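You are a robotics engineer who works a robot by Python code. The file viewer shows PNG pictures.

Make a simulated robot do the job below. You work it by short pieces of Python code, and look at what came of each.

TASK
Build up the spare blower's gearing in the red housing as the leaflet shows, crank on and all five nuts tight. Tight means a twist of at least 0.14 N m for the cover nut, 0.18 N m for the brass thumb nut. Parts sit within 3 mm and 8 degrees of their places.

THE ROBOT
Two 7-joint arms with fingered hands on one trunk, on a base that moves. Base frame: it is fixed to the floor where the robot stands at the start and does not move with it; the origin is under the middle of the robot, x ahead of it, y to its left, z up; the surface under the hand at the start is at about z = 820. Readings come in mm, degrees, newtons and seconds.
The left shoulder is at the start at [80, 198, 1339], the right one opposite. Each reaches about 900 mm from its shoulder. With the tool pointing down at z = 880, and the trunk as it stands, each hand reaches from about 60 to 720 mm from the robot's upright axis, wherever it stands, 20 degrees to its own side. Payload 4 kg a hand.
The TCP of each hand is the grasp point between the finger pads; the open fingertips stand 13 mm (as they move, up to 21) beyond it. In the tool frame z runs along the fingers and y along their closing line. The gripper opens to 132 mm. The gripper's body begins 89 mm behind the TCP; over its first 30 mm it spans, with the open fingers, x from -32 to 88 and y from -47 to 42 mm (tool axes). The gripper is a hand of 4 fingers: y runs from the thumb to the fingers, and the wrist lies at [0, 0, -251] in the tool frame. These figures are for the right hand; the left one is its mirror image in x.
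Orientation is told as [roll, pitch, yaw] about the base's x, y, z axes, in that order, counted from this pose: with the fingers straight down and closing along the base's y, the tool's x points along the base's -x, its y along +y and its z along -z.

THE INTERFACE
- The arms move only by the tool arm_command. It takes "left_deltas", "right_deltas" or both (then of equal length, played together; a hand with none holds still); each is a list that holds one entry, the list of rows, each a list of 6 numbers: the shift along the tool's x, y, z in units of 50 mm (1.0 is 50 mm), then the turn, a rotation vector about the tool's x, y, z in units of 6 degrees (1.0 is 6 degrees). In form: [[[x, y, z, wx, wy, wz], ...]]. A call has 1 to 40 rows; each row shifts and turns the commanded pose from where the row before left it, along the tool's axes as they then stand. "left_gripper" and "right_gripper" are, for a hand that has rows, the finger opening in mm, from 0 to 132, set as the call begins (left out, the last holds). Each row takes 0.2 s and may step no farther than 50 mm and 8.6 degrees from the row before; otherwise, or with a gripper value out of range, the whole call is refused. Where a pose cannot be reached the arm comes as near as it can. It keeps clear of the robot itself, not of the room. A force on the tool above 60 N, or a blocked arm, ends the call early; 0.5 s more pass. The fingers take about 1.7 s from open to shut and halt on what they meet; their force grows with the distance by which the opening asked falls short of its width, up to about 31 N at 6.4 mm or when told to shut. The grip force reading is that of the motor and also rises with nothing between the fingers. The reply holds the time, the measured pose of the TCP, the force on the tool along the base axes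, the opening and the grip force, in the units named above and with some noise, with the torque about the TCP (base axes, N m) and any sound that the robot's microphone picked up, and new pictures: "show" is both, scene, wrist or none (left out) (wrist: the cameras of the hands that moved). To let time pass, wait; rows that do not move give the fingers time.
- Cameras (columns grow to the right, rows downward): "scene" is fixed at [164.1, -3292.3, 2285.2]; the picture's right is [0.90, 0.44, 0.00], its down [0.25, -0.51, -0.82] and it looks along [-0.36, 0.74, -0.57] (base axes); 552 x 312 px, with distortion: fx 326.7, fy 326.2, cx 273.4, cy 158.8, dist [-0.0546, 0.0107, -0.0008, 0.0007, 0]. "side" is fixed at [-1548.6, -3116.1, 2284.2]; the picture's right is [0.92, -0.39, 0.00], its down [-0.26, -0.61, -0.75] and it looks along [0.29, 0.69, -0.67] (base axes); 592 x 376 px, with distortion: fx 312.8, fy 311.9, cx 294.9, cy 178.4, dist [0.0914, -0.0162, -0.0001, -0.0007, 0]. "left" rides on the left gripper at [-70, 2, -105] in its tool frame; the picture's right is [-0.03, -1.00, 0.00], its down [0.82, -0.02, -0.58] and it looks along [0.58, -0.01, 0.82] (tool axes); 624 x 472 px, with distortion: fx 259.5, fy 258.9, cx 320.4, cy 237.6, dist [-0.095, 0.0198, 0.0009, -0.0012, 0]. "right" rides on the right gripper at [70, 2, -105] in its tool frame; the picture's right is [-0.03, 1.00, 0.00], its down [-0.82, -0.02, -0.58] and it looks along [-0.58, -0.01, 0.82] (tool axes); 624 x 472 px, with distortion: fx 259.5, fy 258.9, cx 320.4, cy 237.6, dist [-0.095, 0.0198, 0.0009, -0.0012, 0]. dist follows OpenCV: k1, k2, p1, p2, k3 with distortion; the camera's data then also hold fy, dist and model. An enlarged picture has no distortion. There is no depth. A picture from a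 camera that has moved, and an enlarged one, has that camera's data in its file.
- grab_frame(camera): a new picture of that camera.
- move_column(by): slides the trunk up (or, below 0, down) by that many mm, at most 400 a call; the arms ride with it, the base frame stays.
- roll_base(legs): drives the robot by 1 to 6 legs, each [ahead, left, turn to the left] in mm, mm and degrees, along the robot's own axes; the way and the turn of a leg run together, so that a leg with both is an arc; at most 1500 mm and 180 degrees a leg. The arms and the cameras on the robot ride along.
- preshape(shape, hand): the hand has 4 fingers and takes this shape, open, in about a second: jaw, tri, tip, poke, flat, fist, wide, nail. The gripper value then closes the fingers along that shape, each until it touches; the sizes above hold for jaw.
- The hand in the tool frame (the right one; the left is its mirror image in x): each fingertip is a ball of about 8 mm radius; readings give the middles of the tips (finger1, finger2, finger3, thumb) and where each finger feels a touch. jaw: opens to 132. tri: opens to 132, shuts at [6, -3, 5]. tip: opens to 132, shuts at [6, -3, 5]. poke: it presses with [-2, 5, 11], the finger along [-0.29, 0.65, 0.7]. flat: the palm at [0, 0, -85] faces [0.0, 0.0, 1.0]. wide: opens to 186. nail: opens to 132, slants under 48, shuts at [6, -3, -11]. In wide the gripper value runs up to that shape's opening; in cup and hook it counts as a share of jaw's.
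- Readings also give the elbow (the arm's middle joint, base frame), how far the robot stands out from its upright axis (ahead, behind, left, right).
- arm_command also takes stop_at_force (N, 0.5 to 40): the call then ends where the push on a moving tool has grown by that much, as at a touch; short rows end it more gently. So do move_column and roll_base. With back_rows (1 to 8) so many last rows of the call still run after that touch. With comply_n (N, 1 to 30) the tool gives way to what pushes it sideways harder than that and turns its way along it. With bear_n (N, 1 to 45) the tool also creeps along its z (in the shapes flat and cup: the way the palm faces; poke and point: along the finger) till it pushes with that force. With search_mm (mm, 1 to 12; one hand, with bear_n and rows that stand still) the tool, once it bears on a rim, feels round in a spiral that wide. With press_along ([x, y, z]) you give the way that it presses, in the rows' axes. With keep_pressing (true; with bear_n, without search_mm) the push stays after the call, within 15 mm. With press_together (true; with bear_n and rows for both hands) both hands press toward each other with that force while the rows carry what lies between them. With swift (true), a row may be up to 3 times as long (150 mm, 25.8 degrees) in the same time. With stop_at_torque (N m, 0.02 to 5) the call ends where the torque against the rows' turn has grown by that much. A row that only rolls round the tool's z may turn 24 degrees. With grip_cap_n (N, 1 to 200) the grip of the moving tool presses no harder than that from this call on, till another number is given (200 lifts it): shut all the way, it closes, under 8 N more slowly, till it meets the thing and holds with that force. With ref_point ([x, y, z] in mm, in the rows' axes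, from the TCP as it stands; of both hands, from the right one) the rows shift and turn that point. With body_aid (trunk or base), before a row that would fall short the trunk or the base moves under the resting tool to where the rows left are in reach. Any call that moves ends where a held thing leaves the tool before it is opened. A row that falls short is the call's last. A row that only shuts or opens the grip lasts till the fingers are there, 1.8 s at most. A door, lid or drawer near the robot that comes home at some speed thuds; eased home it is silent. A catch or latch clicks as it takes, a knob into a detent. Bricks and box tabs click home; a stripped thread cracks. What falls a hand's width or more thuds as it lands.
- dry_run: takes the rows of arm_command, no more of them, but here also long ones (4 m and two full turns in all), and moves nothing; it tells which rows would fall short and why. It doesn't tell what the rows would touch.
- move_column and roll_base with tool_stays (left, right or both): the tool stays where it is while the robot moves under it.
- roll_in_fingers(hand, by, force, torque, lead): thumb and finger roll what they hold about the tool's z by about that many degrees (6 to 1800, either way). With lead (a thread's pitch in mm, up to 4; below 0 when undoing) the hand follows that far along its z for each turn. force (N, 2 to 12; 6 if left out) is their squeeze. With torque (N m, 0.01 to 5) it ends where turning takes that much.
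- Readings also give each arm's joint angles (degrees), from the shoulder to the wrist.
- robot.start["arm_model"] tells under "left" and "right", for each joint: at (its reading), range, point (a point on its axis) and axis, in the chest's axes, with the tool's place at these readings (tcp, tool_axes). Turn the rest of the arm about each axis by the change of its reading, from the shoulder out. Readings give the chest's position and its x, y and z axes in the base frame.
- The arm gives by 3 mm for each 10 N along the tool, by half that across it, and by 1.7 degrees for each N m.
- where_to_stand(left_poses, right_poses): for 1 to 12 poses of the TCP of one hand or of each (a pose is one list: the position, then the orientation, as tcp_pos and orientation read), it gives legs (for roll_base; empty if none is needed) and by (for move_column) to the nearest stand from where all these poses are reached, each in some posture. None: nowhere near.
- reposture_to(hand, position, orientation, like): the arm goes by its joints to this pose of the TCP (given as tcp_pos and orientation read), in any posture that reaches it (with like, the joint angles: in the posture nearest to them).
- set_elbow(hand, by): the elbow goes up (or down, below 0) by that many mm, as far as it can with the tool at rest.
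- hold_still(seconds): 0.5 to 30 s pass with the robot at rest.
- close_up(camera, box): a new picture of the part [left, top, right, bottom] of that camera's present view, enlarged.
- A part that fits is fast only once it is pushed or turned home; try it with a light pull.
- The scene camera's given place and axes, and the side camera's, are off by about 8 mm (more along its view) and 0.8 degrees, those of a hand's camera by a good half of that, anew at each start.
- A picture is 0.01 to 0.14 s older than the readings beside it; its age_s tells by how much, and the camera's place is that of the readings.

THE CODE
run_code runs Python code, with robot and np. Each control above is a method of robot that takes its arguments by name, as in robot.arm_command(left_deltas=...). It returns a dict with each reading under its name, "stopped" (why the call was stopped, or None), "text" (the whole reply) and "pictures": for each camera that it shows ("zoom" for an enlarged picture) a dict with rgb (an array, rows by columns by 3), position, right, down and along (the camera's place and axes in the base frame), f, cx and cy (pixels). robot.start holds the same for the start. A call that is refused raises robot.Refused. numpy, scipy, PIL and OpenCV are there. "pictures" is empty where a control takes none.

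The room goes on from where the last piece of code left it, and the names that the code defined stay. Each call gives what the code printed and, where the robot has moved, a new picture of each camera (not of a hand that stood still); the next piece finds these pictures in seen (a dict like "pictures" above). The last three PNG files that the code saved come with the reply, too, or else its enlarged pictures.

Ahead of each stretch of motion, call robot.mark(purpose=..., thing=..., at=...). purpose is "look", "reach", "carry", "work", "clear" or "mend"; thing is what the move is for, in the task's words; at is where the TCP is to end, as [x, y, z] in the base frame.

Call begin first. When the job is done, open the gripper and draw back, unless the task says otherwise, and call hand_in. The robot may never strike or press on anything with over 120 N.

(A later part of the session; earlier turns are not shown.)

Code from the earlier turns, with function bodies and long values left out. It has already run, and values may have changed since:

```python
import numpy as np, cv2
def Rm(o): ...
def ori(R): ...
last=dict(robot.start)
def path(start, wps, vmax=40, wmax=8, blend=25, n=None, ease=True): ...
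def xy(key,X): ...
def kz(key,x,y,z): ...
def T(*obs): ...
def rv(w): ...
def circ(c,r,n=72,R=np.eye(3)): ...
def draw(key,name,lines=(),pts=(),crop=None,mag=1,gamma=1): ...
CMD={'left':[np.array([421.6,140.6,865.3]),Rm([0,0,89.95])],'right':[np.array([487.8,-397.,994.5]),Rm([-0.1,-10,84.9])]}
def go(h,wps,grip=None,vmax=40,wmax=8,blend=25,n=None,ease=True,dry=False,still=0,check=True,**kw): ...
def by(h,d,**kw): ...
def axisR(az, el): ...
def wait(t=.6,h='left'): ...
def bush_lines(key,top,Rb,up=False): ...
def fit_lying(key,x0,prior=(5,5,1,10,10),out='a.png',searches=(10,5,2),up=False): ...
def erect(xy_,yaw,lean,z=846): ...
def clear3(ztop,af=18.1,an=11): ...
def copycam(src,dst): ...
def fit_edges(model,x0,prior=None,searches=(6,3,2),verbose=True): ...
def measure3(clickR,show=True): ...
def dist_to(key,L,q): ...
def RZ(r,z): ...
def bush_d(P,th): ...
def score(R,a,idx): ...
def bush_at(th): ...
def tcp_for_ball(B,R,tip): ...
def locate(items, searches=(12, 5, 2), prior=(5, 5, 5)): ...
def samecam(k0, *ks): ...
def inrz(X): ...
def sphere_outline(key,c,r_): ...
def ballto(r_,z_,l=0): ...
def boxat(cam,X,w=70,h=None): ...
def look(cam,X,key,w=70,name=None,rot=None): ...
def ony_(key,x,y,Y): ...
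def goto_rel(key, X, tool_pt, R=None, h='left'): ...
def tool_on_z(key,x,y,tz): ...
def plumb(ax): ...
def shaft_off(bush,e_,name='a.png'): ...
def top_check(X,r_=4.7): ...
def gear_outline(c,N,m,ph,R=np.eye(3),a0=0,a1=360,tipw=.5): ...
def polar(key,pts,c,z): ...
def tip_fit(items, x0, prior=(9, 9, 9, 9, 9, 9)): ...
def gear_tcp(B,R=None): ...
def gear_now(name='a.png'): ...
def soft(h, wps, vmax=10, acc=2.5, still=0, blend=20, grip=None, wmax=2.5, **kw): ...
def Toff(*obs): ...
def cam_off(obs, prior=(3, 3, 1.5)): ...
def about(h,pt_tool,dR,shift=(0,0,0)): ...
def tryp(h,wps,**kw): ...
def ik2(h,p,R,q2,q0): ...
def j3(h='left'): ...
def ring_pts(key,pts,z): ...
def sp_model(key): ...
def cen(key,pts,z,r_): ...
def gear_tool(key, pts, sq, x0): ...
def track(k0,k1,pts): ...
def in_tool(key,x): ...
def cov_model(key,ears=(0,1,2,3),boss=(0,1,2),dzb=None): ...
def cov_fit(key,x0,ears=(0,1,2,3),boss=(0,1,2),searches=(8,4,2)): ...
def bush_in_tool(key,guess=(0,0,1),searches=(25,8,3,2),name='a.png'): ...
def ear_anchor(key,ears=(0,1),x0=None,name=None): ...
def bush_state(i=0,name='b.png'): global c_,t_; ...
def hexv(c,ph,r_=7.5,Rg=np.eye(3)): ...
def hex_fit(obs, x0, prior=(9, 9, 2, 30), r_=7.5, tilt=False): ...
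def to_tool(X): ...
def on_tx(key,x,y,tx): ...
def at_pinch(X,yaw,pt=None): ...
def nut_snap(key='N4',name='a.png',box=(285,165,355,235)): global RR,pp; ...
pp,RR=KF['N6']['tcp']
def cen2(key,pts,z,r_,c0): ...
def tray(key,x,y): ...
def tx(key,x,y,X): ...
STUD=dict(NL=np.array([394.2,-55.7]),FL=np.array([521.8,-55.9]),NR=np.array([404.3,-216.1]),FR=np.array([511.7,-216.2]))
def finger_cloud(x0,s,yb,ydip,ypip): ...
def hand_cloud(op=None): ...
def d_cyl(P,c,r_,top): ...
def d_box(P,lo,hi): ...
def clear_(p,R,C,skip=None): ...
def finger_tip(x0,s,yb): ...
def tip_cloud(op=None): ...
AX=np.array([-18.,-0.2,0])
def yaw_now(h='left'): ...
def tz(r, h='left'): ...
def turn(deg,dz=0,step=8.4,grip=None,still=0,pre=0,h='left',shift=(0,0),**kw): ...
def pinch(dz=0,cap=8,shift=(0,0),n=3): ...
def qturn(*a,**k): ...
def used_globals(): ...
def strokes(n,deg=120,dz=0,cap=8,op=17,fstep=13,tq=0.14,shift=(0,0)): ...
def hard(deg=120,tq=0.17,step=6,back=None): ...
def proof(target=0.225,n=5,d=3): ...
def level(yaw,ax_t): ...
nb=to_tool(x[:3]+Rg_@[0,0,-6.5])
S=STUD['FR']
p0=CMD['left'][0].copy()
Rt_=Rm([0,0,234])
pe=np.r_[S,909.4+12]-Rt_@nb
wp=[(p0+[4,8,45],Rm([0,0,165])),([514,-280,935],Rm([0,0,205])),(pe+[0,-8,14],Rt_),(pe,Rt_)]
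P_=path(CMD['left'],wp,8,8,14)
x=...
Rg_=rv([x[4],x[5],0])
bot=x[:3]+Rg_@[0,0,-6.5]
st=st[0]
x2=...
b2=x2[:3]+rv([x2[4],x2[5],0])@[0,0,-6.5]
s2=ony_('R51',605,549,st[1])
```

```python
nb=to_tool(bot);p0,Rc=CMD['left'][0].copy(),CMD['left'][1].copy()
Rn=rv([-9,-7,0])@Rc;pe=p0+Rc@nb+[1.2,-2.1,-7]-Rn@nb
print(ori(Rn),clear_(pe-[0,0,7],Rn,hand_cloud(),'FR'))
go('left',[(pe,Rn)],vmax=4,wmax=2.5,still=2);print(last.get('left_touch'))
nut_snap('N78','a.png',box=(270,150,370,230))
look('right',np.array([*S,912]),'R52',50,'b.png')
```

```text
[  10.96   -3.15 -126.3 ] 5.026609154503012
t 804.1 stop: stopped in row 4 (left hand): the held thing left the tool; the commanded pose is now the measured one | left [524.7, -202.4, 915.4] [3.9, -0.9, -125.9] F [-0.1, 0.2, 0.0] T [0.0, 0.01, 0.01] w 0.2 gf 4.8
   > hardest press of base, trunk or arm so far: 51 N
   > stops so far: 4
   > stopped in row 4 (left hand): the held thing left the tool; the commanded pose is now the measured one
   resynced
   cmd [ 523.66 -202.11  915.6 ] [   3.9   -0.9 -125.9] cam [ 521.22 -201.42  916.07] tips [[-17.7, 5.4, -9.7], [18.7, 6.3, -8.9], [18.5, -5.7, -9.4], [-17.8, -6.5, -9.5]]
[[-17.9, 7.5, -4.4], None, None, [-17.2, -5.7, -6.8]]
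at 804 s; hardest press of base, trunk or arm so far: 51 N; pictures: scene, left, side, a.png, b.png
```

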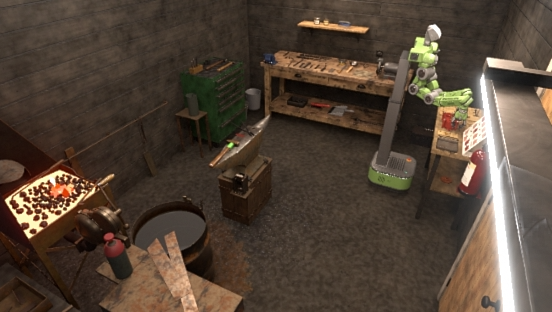

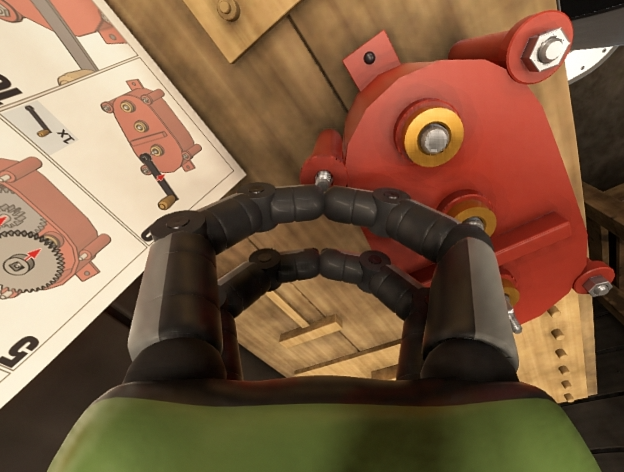

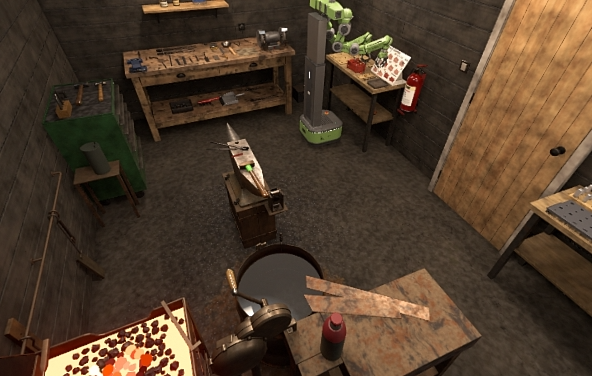

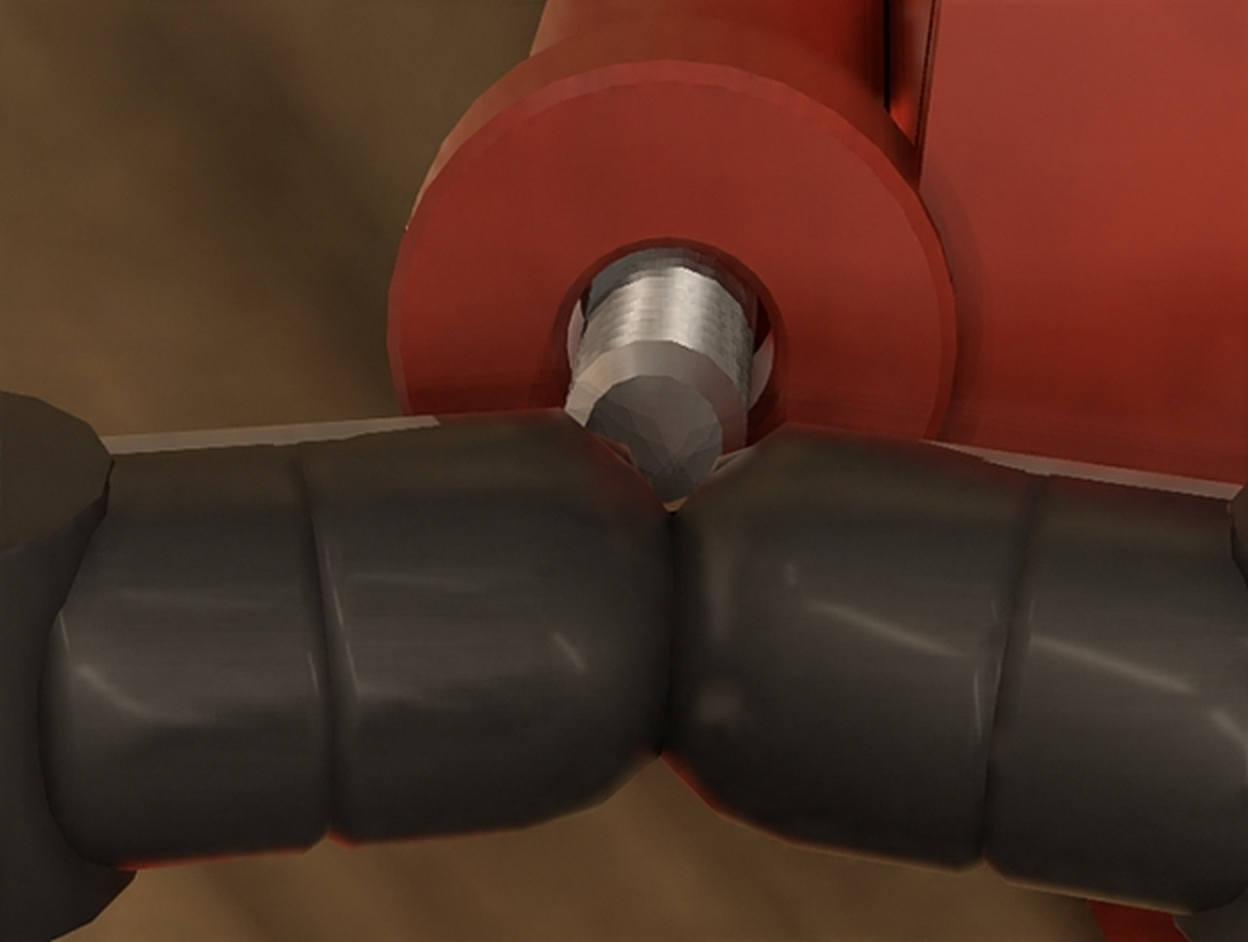

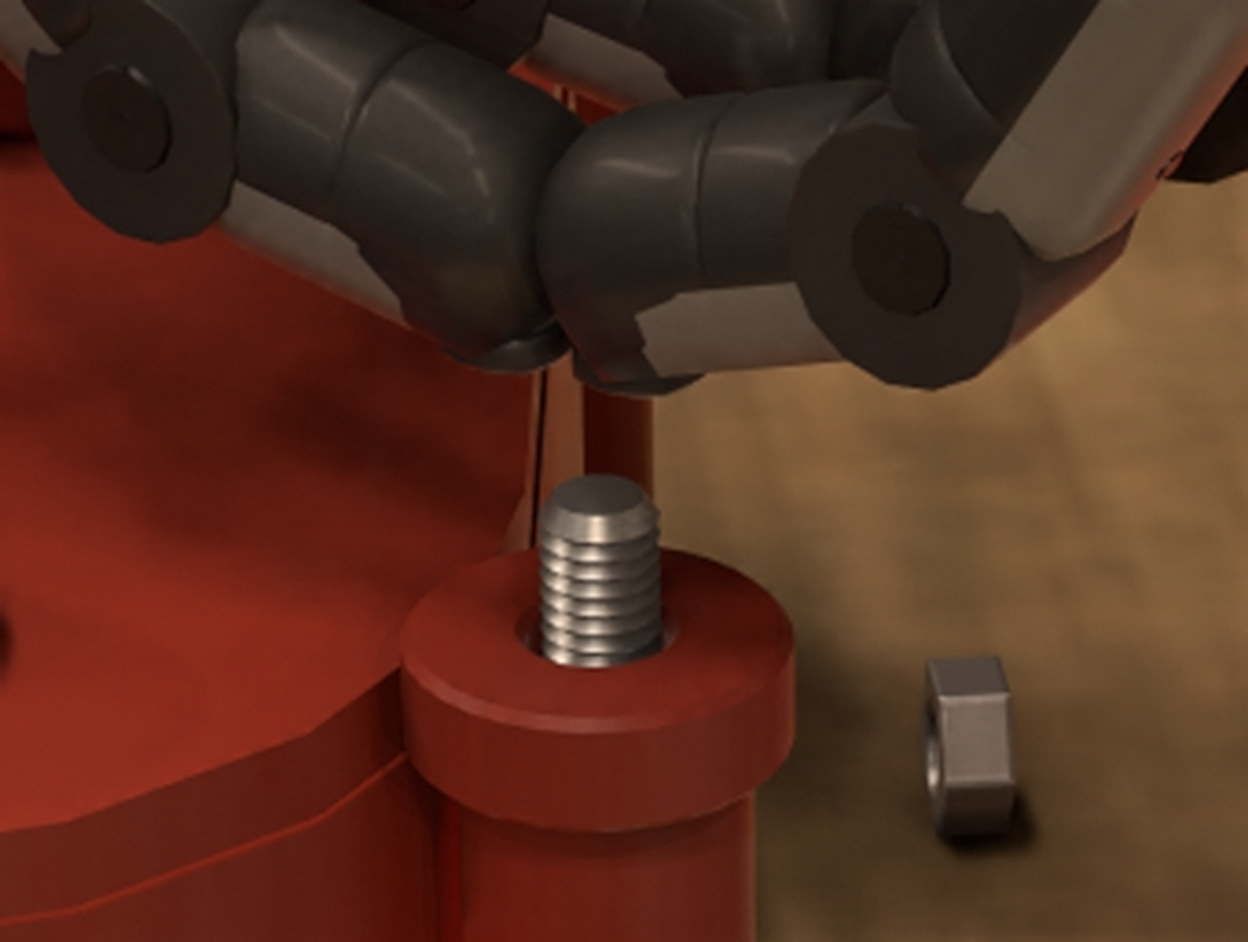

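```python
last['left_touch']=None
a=kz('R52',972,697,833);b=kz('R52',978,836,820);print(a,b)
look('right',(a+b)/2,'R53',130,'b.png')
print(xy('N78',(a+b)/2))
look('left',(a+b)/2,'N79',140,'a.png')
look('right',(a+b)/2,'R54',24,'c.png')
```

```text
[555.43 -98.   833.  ] [556.18 -98.52 820.  ]
[1040.   1359.47]
at 804 s; hardest press of base, trunk or arm so far: 51 N; pictures: b.png, a.png, c.png
```

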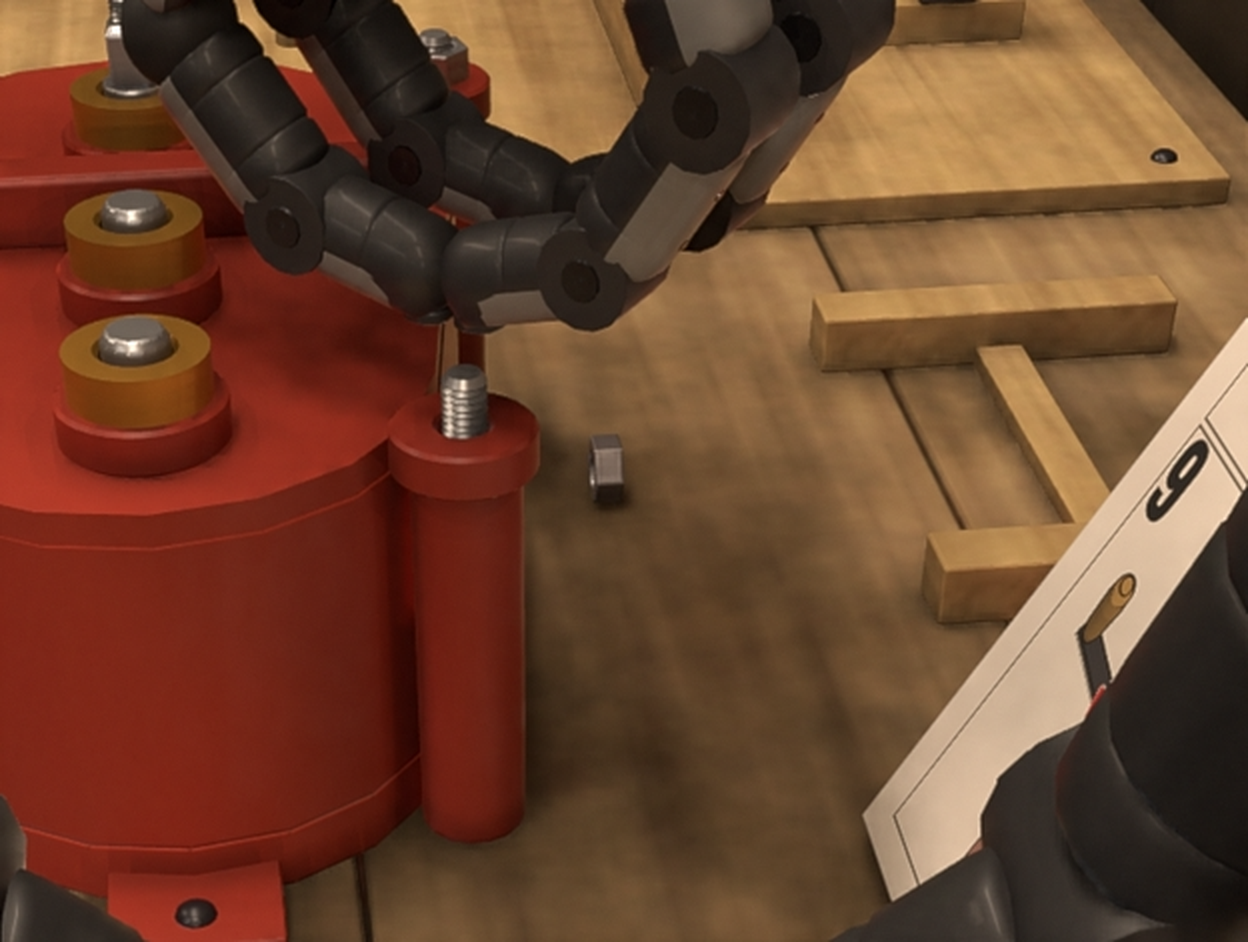

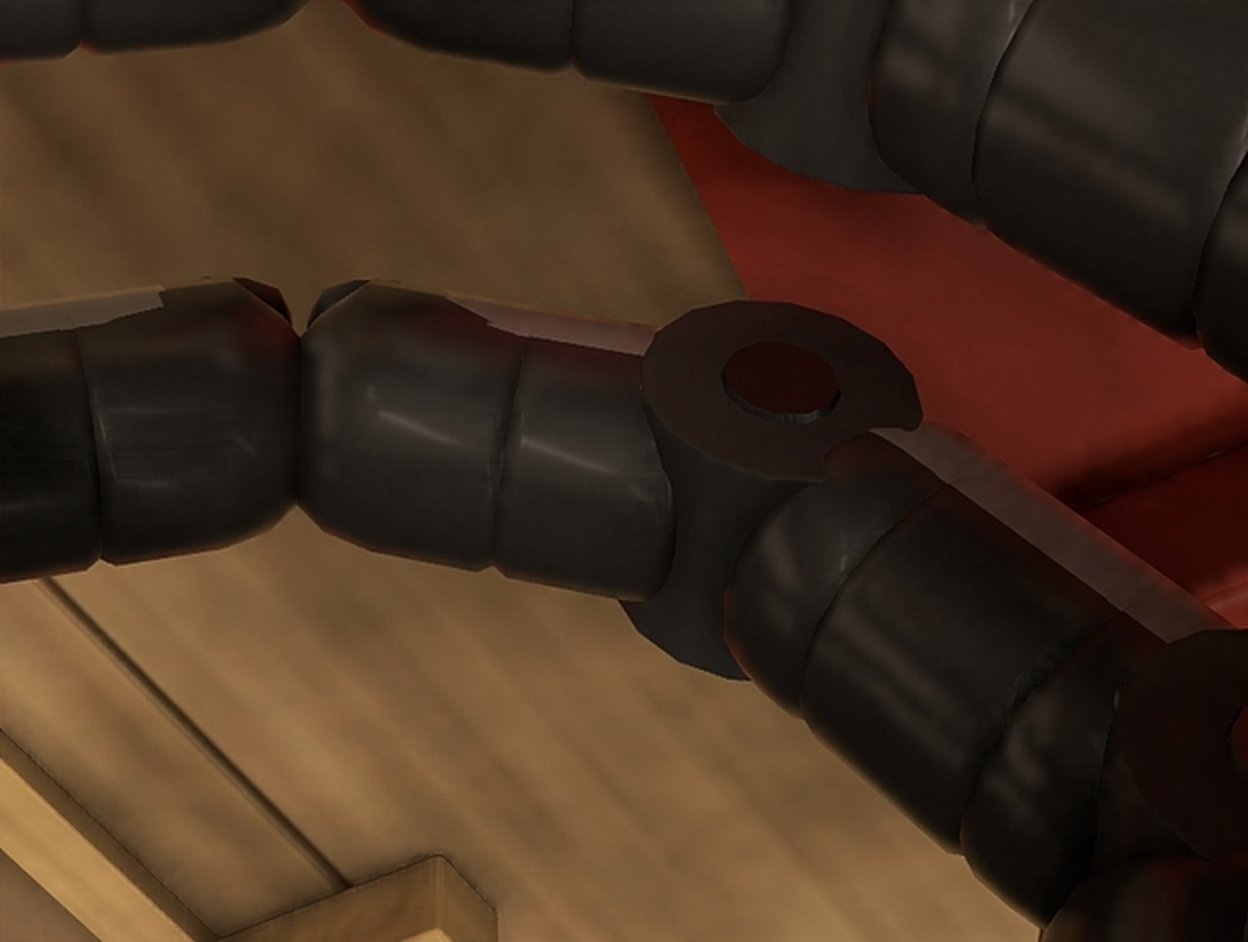

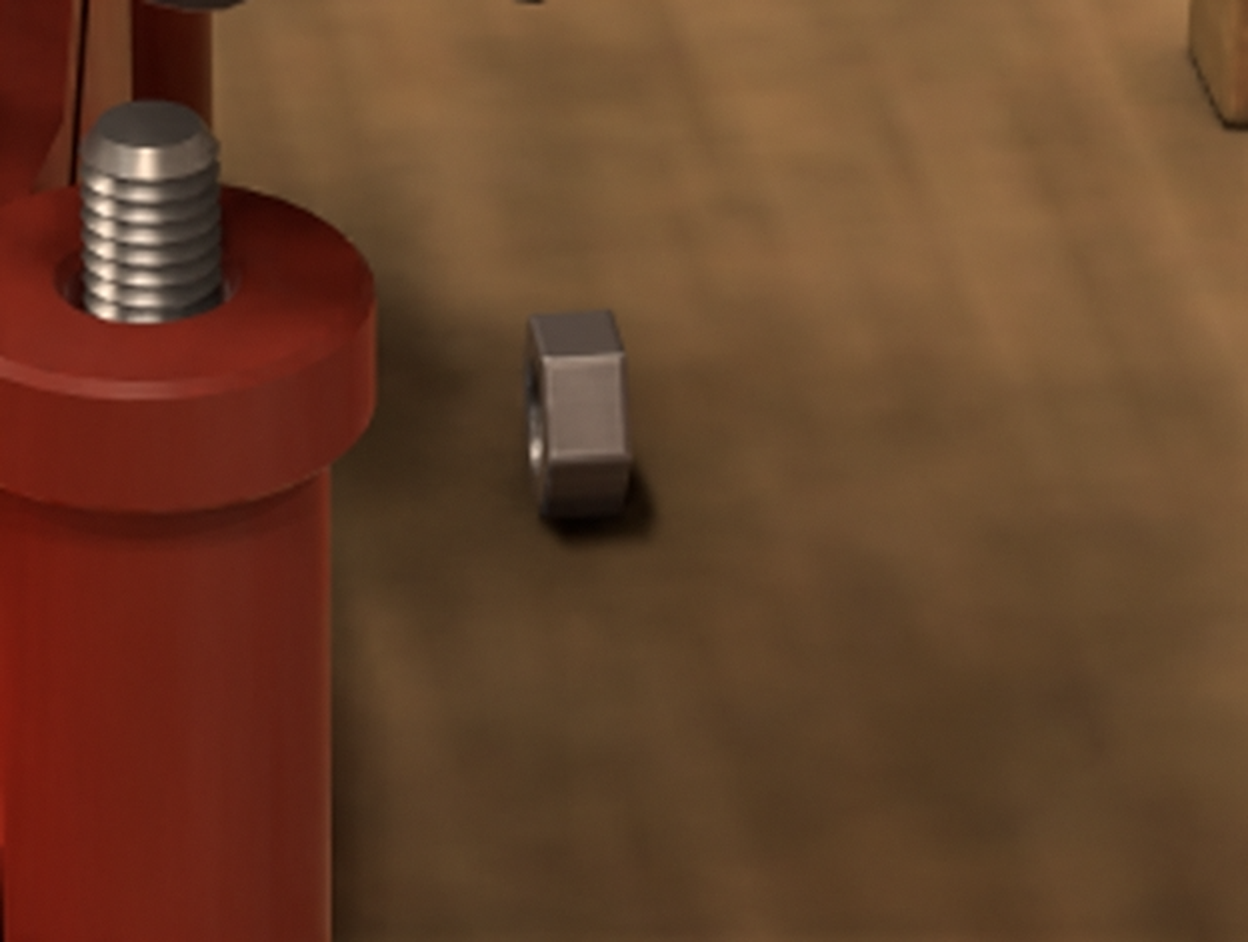

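```python
def housing_clear(p,R,C):
    P=p+C[:,:3]@R.T
    a=np.array([458.2,-92.6]);b=np.array([458.2,-195]);t=np.clip((P[:,1]-a[1])/(b[1]-a[1]),0,1);c=a+np.outer(t,b-a);rr=64.5+(51-64.5)*t
    q=np.linalg.norm(P[:,:2]-c,axis=1)-rr;h=P[:,2]-899.5;D=[np.where((q>0)&(h>0),np.hypot(q,h),np.maximum(q,h))]
    for s in STUD.values():
        D+=[d_cyl(P,s,10.2,900),np.maximum(d_cyl(P,s,12.8,900.7),891-P[:,2])]
    return min((np.min(D,0)-C[:,3]).min(),clear_(p,R,C))
def shut_cloud(): 
    B=(5.5,26.3,47);return np.array(finger_cloud(-18,1,*B)+finger_cloud(-18,-1,*B)+finger_cloud(18,1,*B)+finger_cloud(18,-1,*B))
for yw in (160,165,170,175): print(yw,[round(housing_clear(*at_pinch([X_,-94.5,823],yw),shut_cloud()),1) for X_ in (540,542,544)])
robot.mark(purpose='mend',thing='cover nut (fourth, fallen)',at=[559,-99,823])
p0=CMD['left'][0].copy()
wp=[(p0+[6,8,14],Rm([0,0,228])),at_pinch([552,-125,925],185),at_pinch([548,-97,895],168),at_pinch([546,-94.5,862],168)]
P_=path(CMD['left'],wp,6,6,12);print([round(housing_clear(a,b,shut_cloud())) for a,b in P_])
```

```text
160 [np.float64(-6.7), np.float64(-4.7), np.float64(-2.7)]
165 [np.float64(-2.7), np.float64(-0.7), np.float64(1.3)]
170 [np.float64(0.7), np.float64(2.7), np.float64(4.7)]
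175 [np.float64(-2.7), np.float64(-0.7), np.float64(1.3)]
[8, 10, 14, 18, 21, 24, 26, 29, 33, 31, 29, 27, 28, 30, 32, 35, 38, 37, 36, 33, 29, 24, 20, 16, 12, 10, 9, 8, 8, 7, 7]
at 804 s; hardest press of base, trunk or arm so far: 51 N; pictures: none, as the robot has not moved
```

```python
wp=[(p0+[6,8,14],Rm([0,0,228])),at_pinch([552,-125,925],185),at_pinch([549,-97,895],170),at_pinch([547,-94.5,856],170)]
go('left',wp,vmax=22,blend=12,still=2)
nut_snap('N80','a.png',box=(250,120,410,240))
look('right',np.array([545,-94.5,860]),'R55',130,'b.png')
```

```text
t 807.8 stop: None | left [563.9, -96.3, 857.1] [0.0, -0.3, 170.1] F [0.2, -0.2, 0.2] T [-0.02, 0.01, -0.02] w 0.2 gf 5.3
   > left_mean force: [-0.08, -0.1, -0.27]
   > right_mean force: [-0.04, 0.02, 0.14]
   > hardest press of base, trunk or arm so far: 51 N
   > stops so far: 4
   cmd [564.67 -97.92 856.  ] [  0.   0. 170.] cam [562.87 -95.83 857.15] tips [[-18.3, 5.4, -11.0], [18.5, 6.7, -10.3], [19.0, -5.0, -9.7], [-17.8, -6.7, -10.8]]
at 808 s; hardest press of base, trunk or arm so far: 51 N; pictures: scene, left, side, a.png, b.png
```

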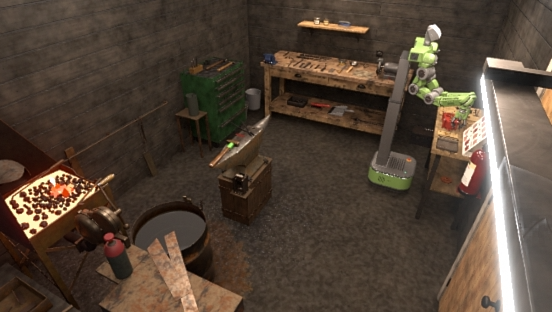

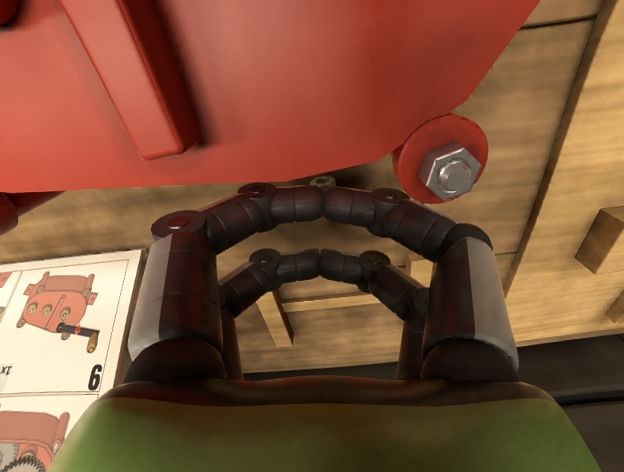

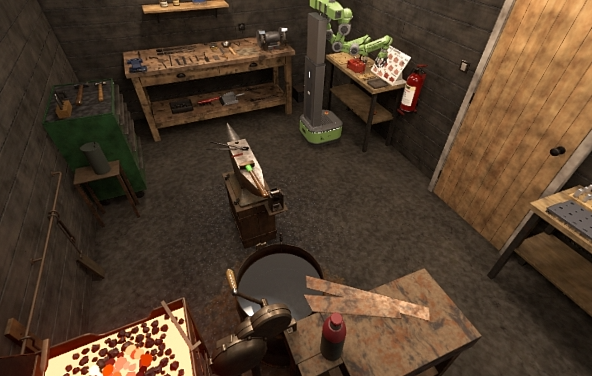

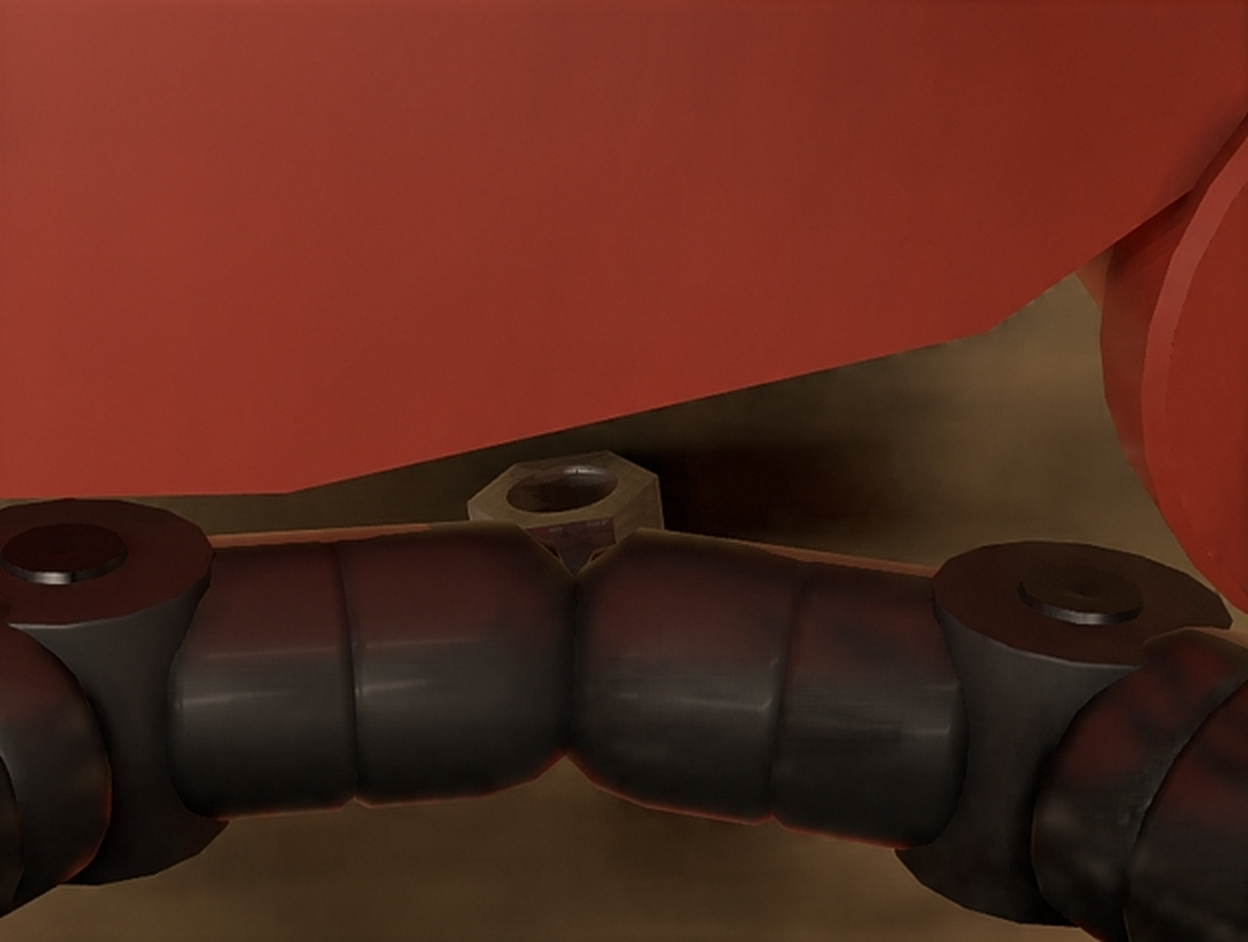

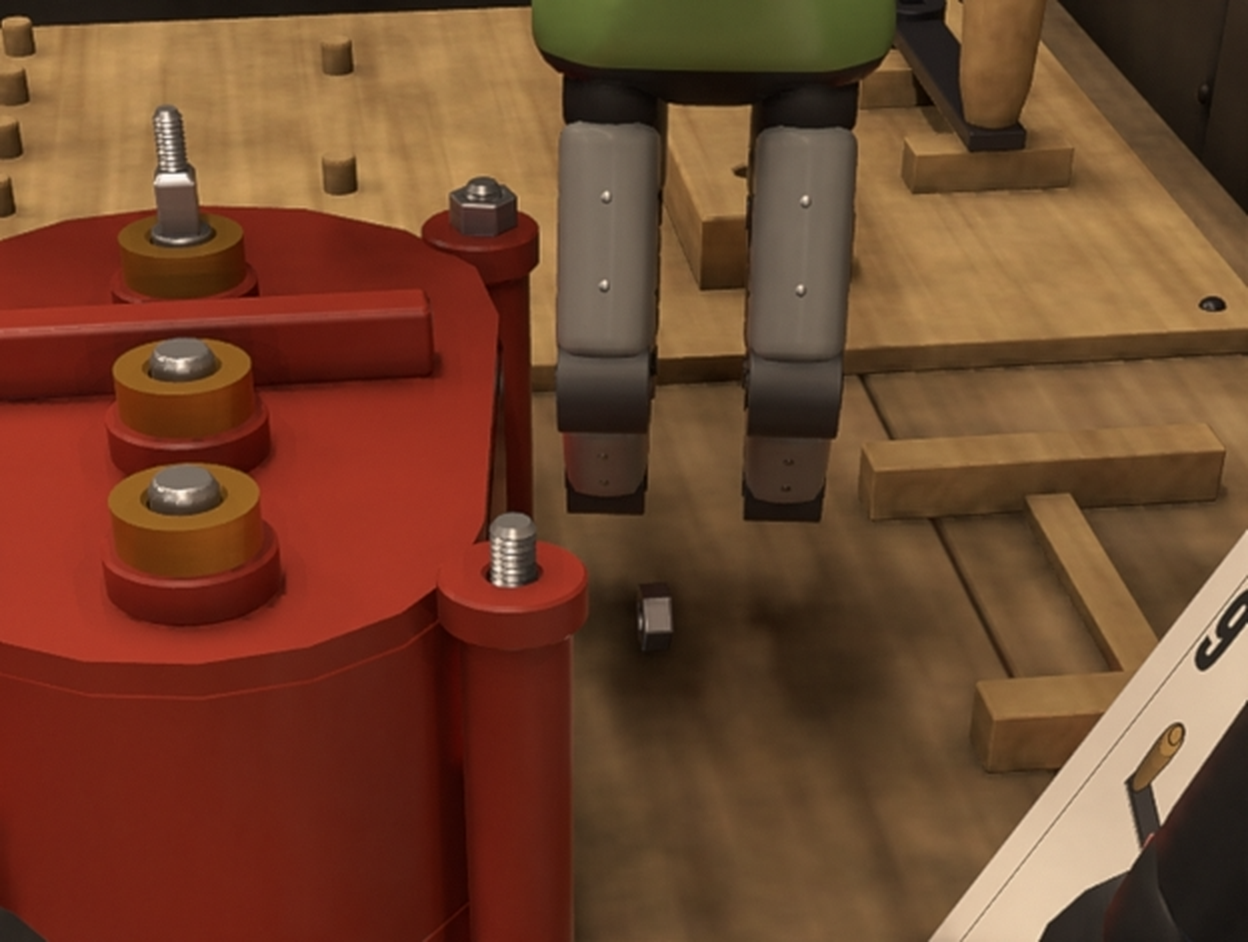

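```python
pts=[kz('N80',516,461,820),kz('N80',610,452,820),kz('N80',469,505,826.5),kz('N80',657,476,826.5),kz('N80',612,518,833)]
for q in pts: print(q,to_tool(q))
print(T(('N80',469,505),('R55',642,634)))
print('wall edge',kz('N80',295,491,899.3),kz('N80',990,329,899.3),kz('N80',0,497,899.3))
print(pp+RR@AX)
```

```text
[551.99 -96.91 820.  ] [-10.28   2.96  37.21]
[552.38 -89.4  820.  ] [-11.18  -4.51  37.23]
[ 552.32 -100.6   826.5 ] [-9.36  6.53 30.7 ]
[552.19 -85.95 826.5 ] [-12.    -7.88  30.74]
[552.18 -89.65 833.  ] [-11.43  -4.24  24.23]
(array([ 552.48, -100.7 ,  825.57]), [0.23, 0.23])
wall edge [519.62 -99.62 899.3 ] [517.39 -73.66 899.3 ] [ 518.16 -110.62  899.3 ]
[545.17 -92.56 857.27]
at 808 s; hardest press of base, trunk or arm so far: 51 N; pictures: none, as the robot has not moved
```

```python
off=CMD['left'][0]-pp
def P0(X_,Y_,Z_): return (at_pinch([X_,Y_,Z_],170)[0]+off,None)
r=go('left',[P0(543.2,-93.3,838),P0(543.2,-93.3,823.3)],vmax=5,blend=3,stop_at_force=3)
look('right',np.array([555,-94.5,830]),'R56',50,'c.png')
if not r['stopped']:
    r=go('left',[P0(556,-93.3,823.3)],vmax=3,ease=False,stop_at_force=3)
look('right',np.array([555,-94.5,830]),'R57',50,'b.png')
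nut_snap('N81','a.png',box=(250,160,410,280))
```

```text
t 810.2 stop: None | left [561.4, -97.6, 822.4] [0.0, -0.3, 170.1] F [0.3, -0.4, -0.8] T [-0.01, 0.04, -0.02] w 0.2 gf 4.8
   > hardest press of base, trunk or arm so far: 51 N
   > stops so far: 4
   cmd [562.68 -98.81 822.15] [  0.   0. 170.] cam [560.96 -96.23 821.19] tips [[-18.3, 5.4, -11.0], [18.5, 6.7, -10.3], [19.0, -5.0, -9.7], [-17.8, -6.7, -10.8]]
t 811.7 stop: None | left [574.9, -97.6, 822.1] [0.0, -0.3, 170.1] F [0.8, -0.1, -0.3] T [-0.01, -0.01, 0.03] w 0.2 gf 5.0
   > hardest press of base, trunk or arm so far: 51 N
   > stops so far: 4
   cmd [575.48 -98.81 822.15] [  0.   0. 170.] cam [573.98 -97.56 823.26] tips [[-18.3, 5.4, -11.0], [18.5, 6.7, -10.3], [19.0, -5.0, -9.7], [-17.8, -6.7, -10.8]]
at 812 s; hardest press of base, trunk or arm so far: 51 N; pictures: scene, left, side, c.png, b.png, a.png
```

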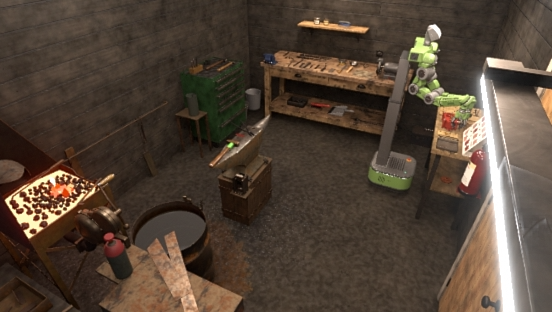

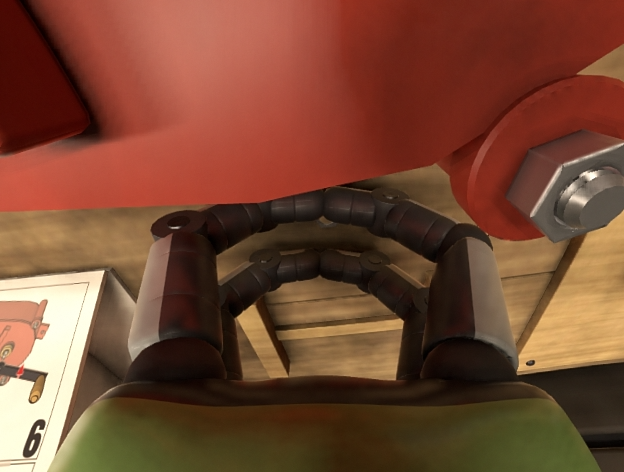

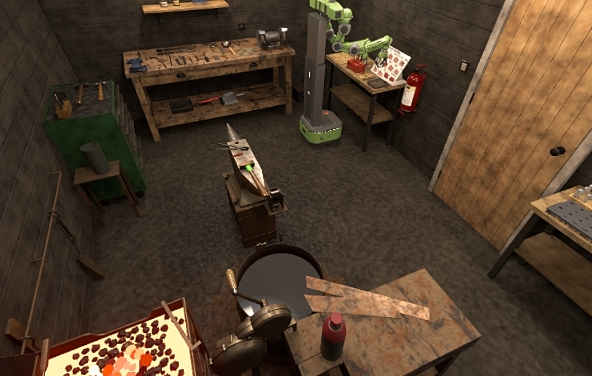

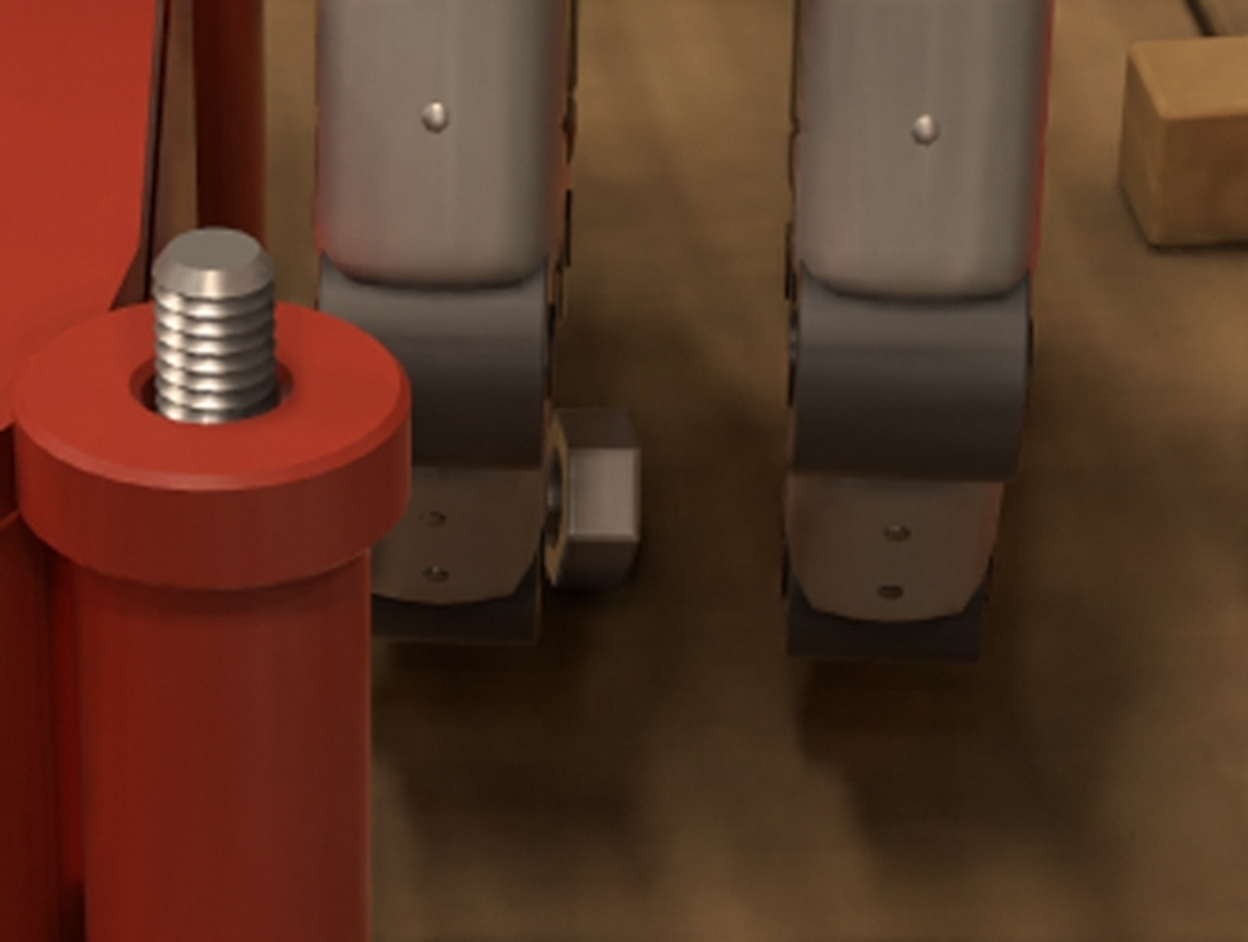

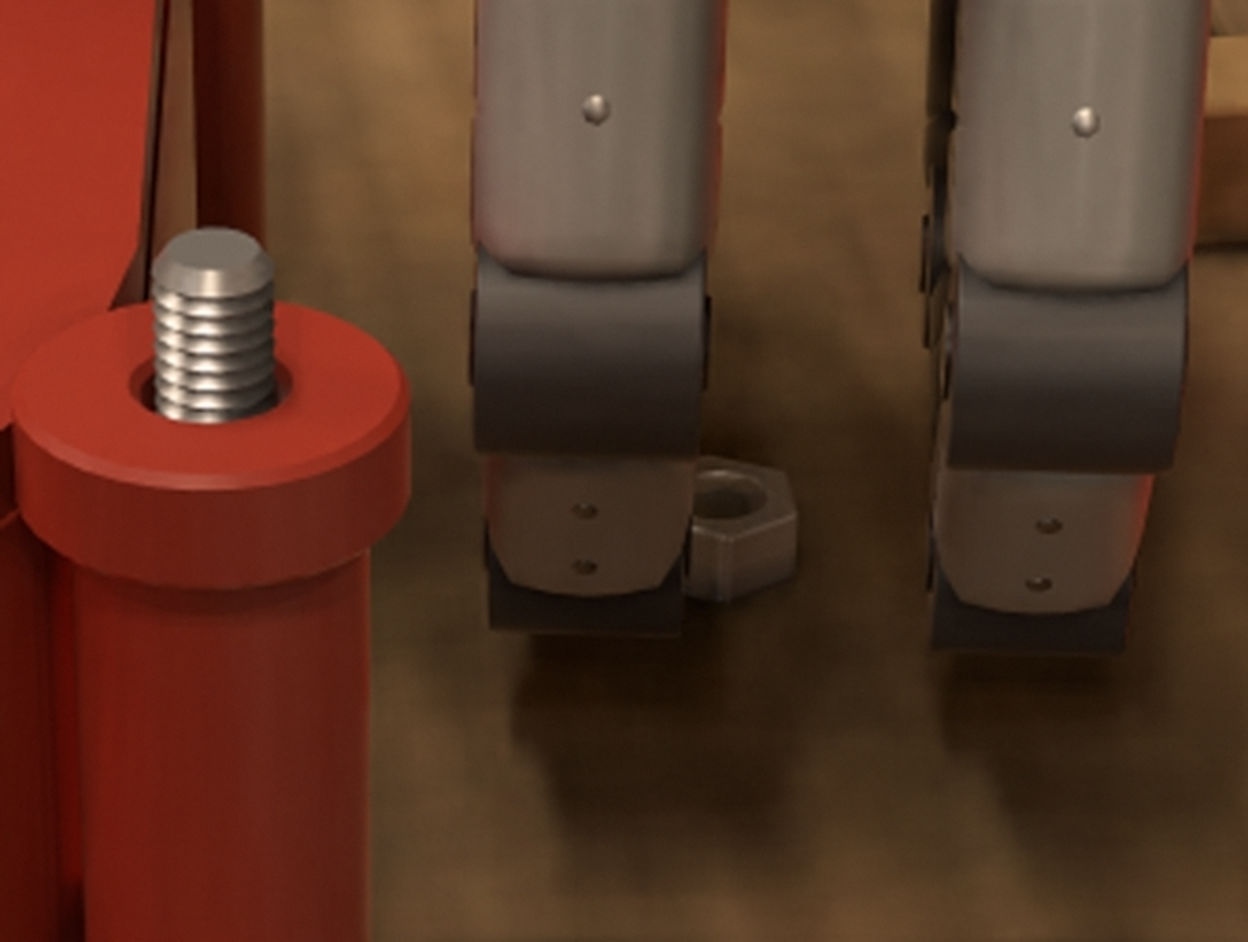

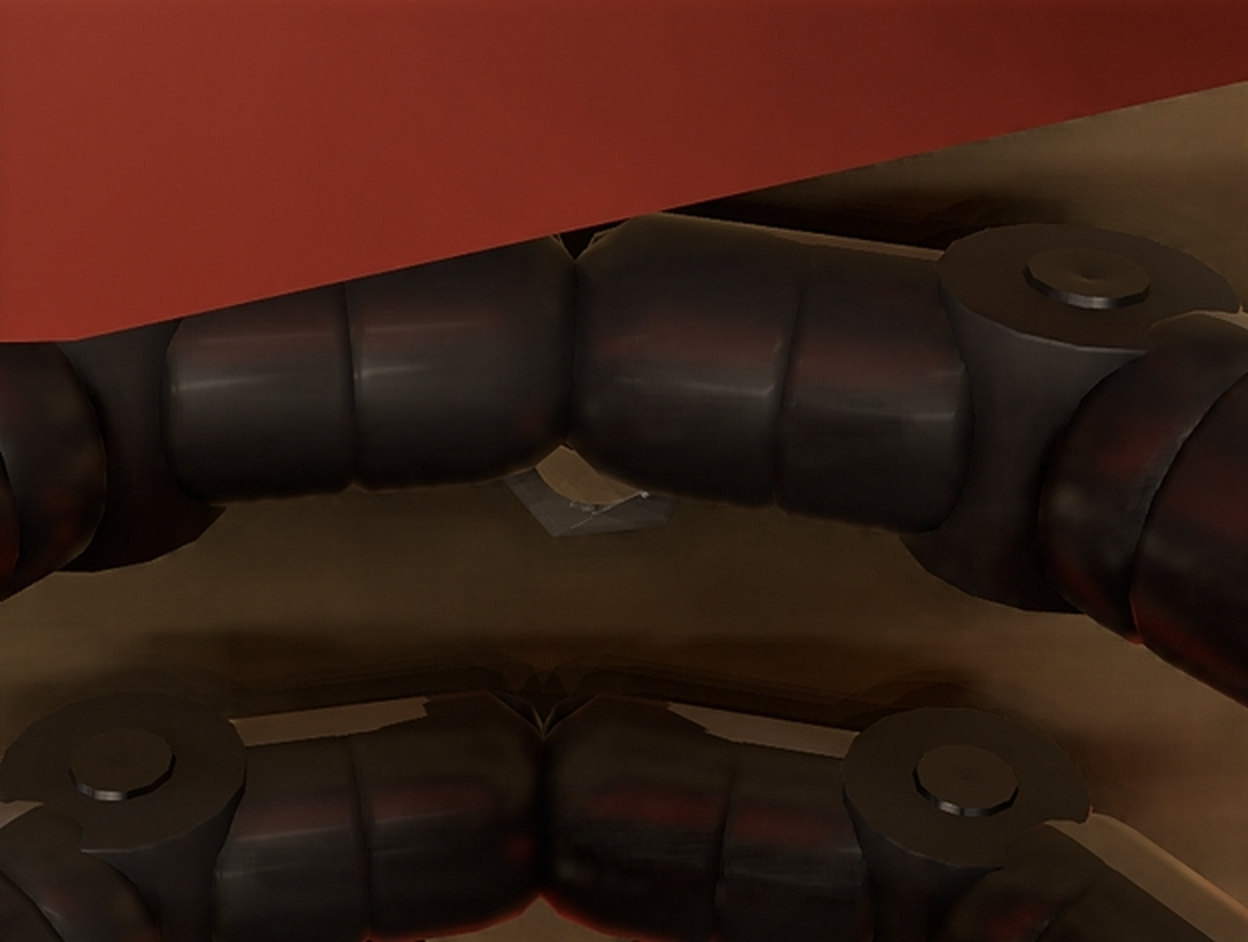

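```python
r=go('left',[P0(557,-93,820.5),P0(570,-92.5,820.5)],vmax=3.5,blend=2,ease=False,stop_at_force=3)
look('right',np.array([575,-94.5,830]),'R58',50,'b.png')
nut_snap('N82','a.png',box=(250,160,410,280))
```

```text
t 812.7 stop: stopped in row 3 (left hand): the force on the tool changed by as much as was asked; the commanded pose now lies on the row's line, as far along as the tool got | left [575.2, -98.9, 821.3] [0.0, -0.3, 170.1] F [0.2, 0.3, 1.5] T [-0.01, -0.02, -0.02] w 0.2 gf 5.2
   > hardest press of base, trunk or arm so far: 51 N
   > stops so far: 4
   > stopped in row 3 (left hand): the force on the tool changed by as much as was asked; the commanded pose now lies on the row's line, as far along as the tool got
   resynced
   cmd [575.19 -98.25 821.85] [  0.   -0.3 170.1] cam [575.15 -96.75 823.14] tips [[-18.3, 5.4, -11.0], [18.5, 6.7, -10.3], [19.0, -5.0, -9.7], [-18.0, -6.8, -11.5]]
at 813 s; hardest press of base, trunk or arm so far: 51 N; pictures: scene, side, b.png, a.png
```

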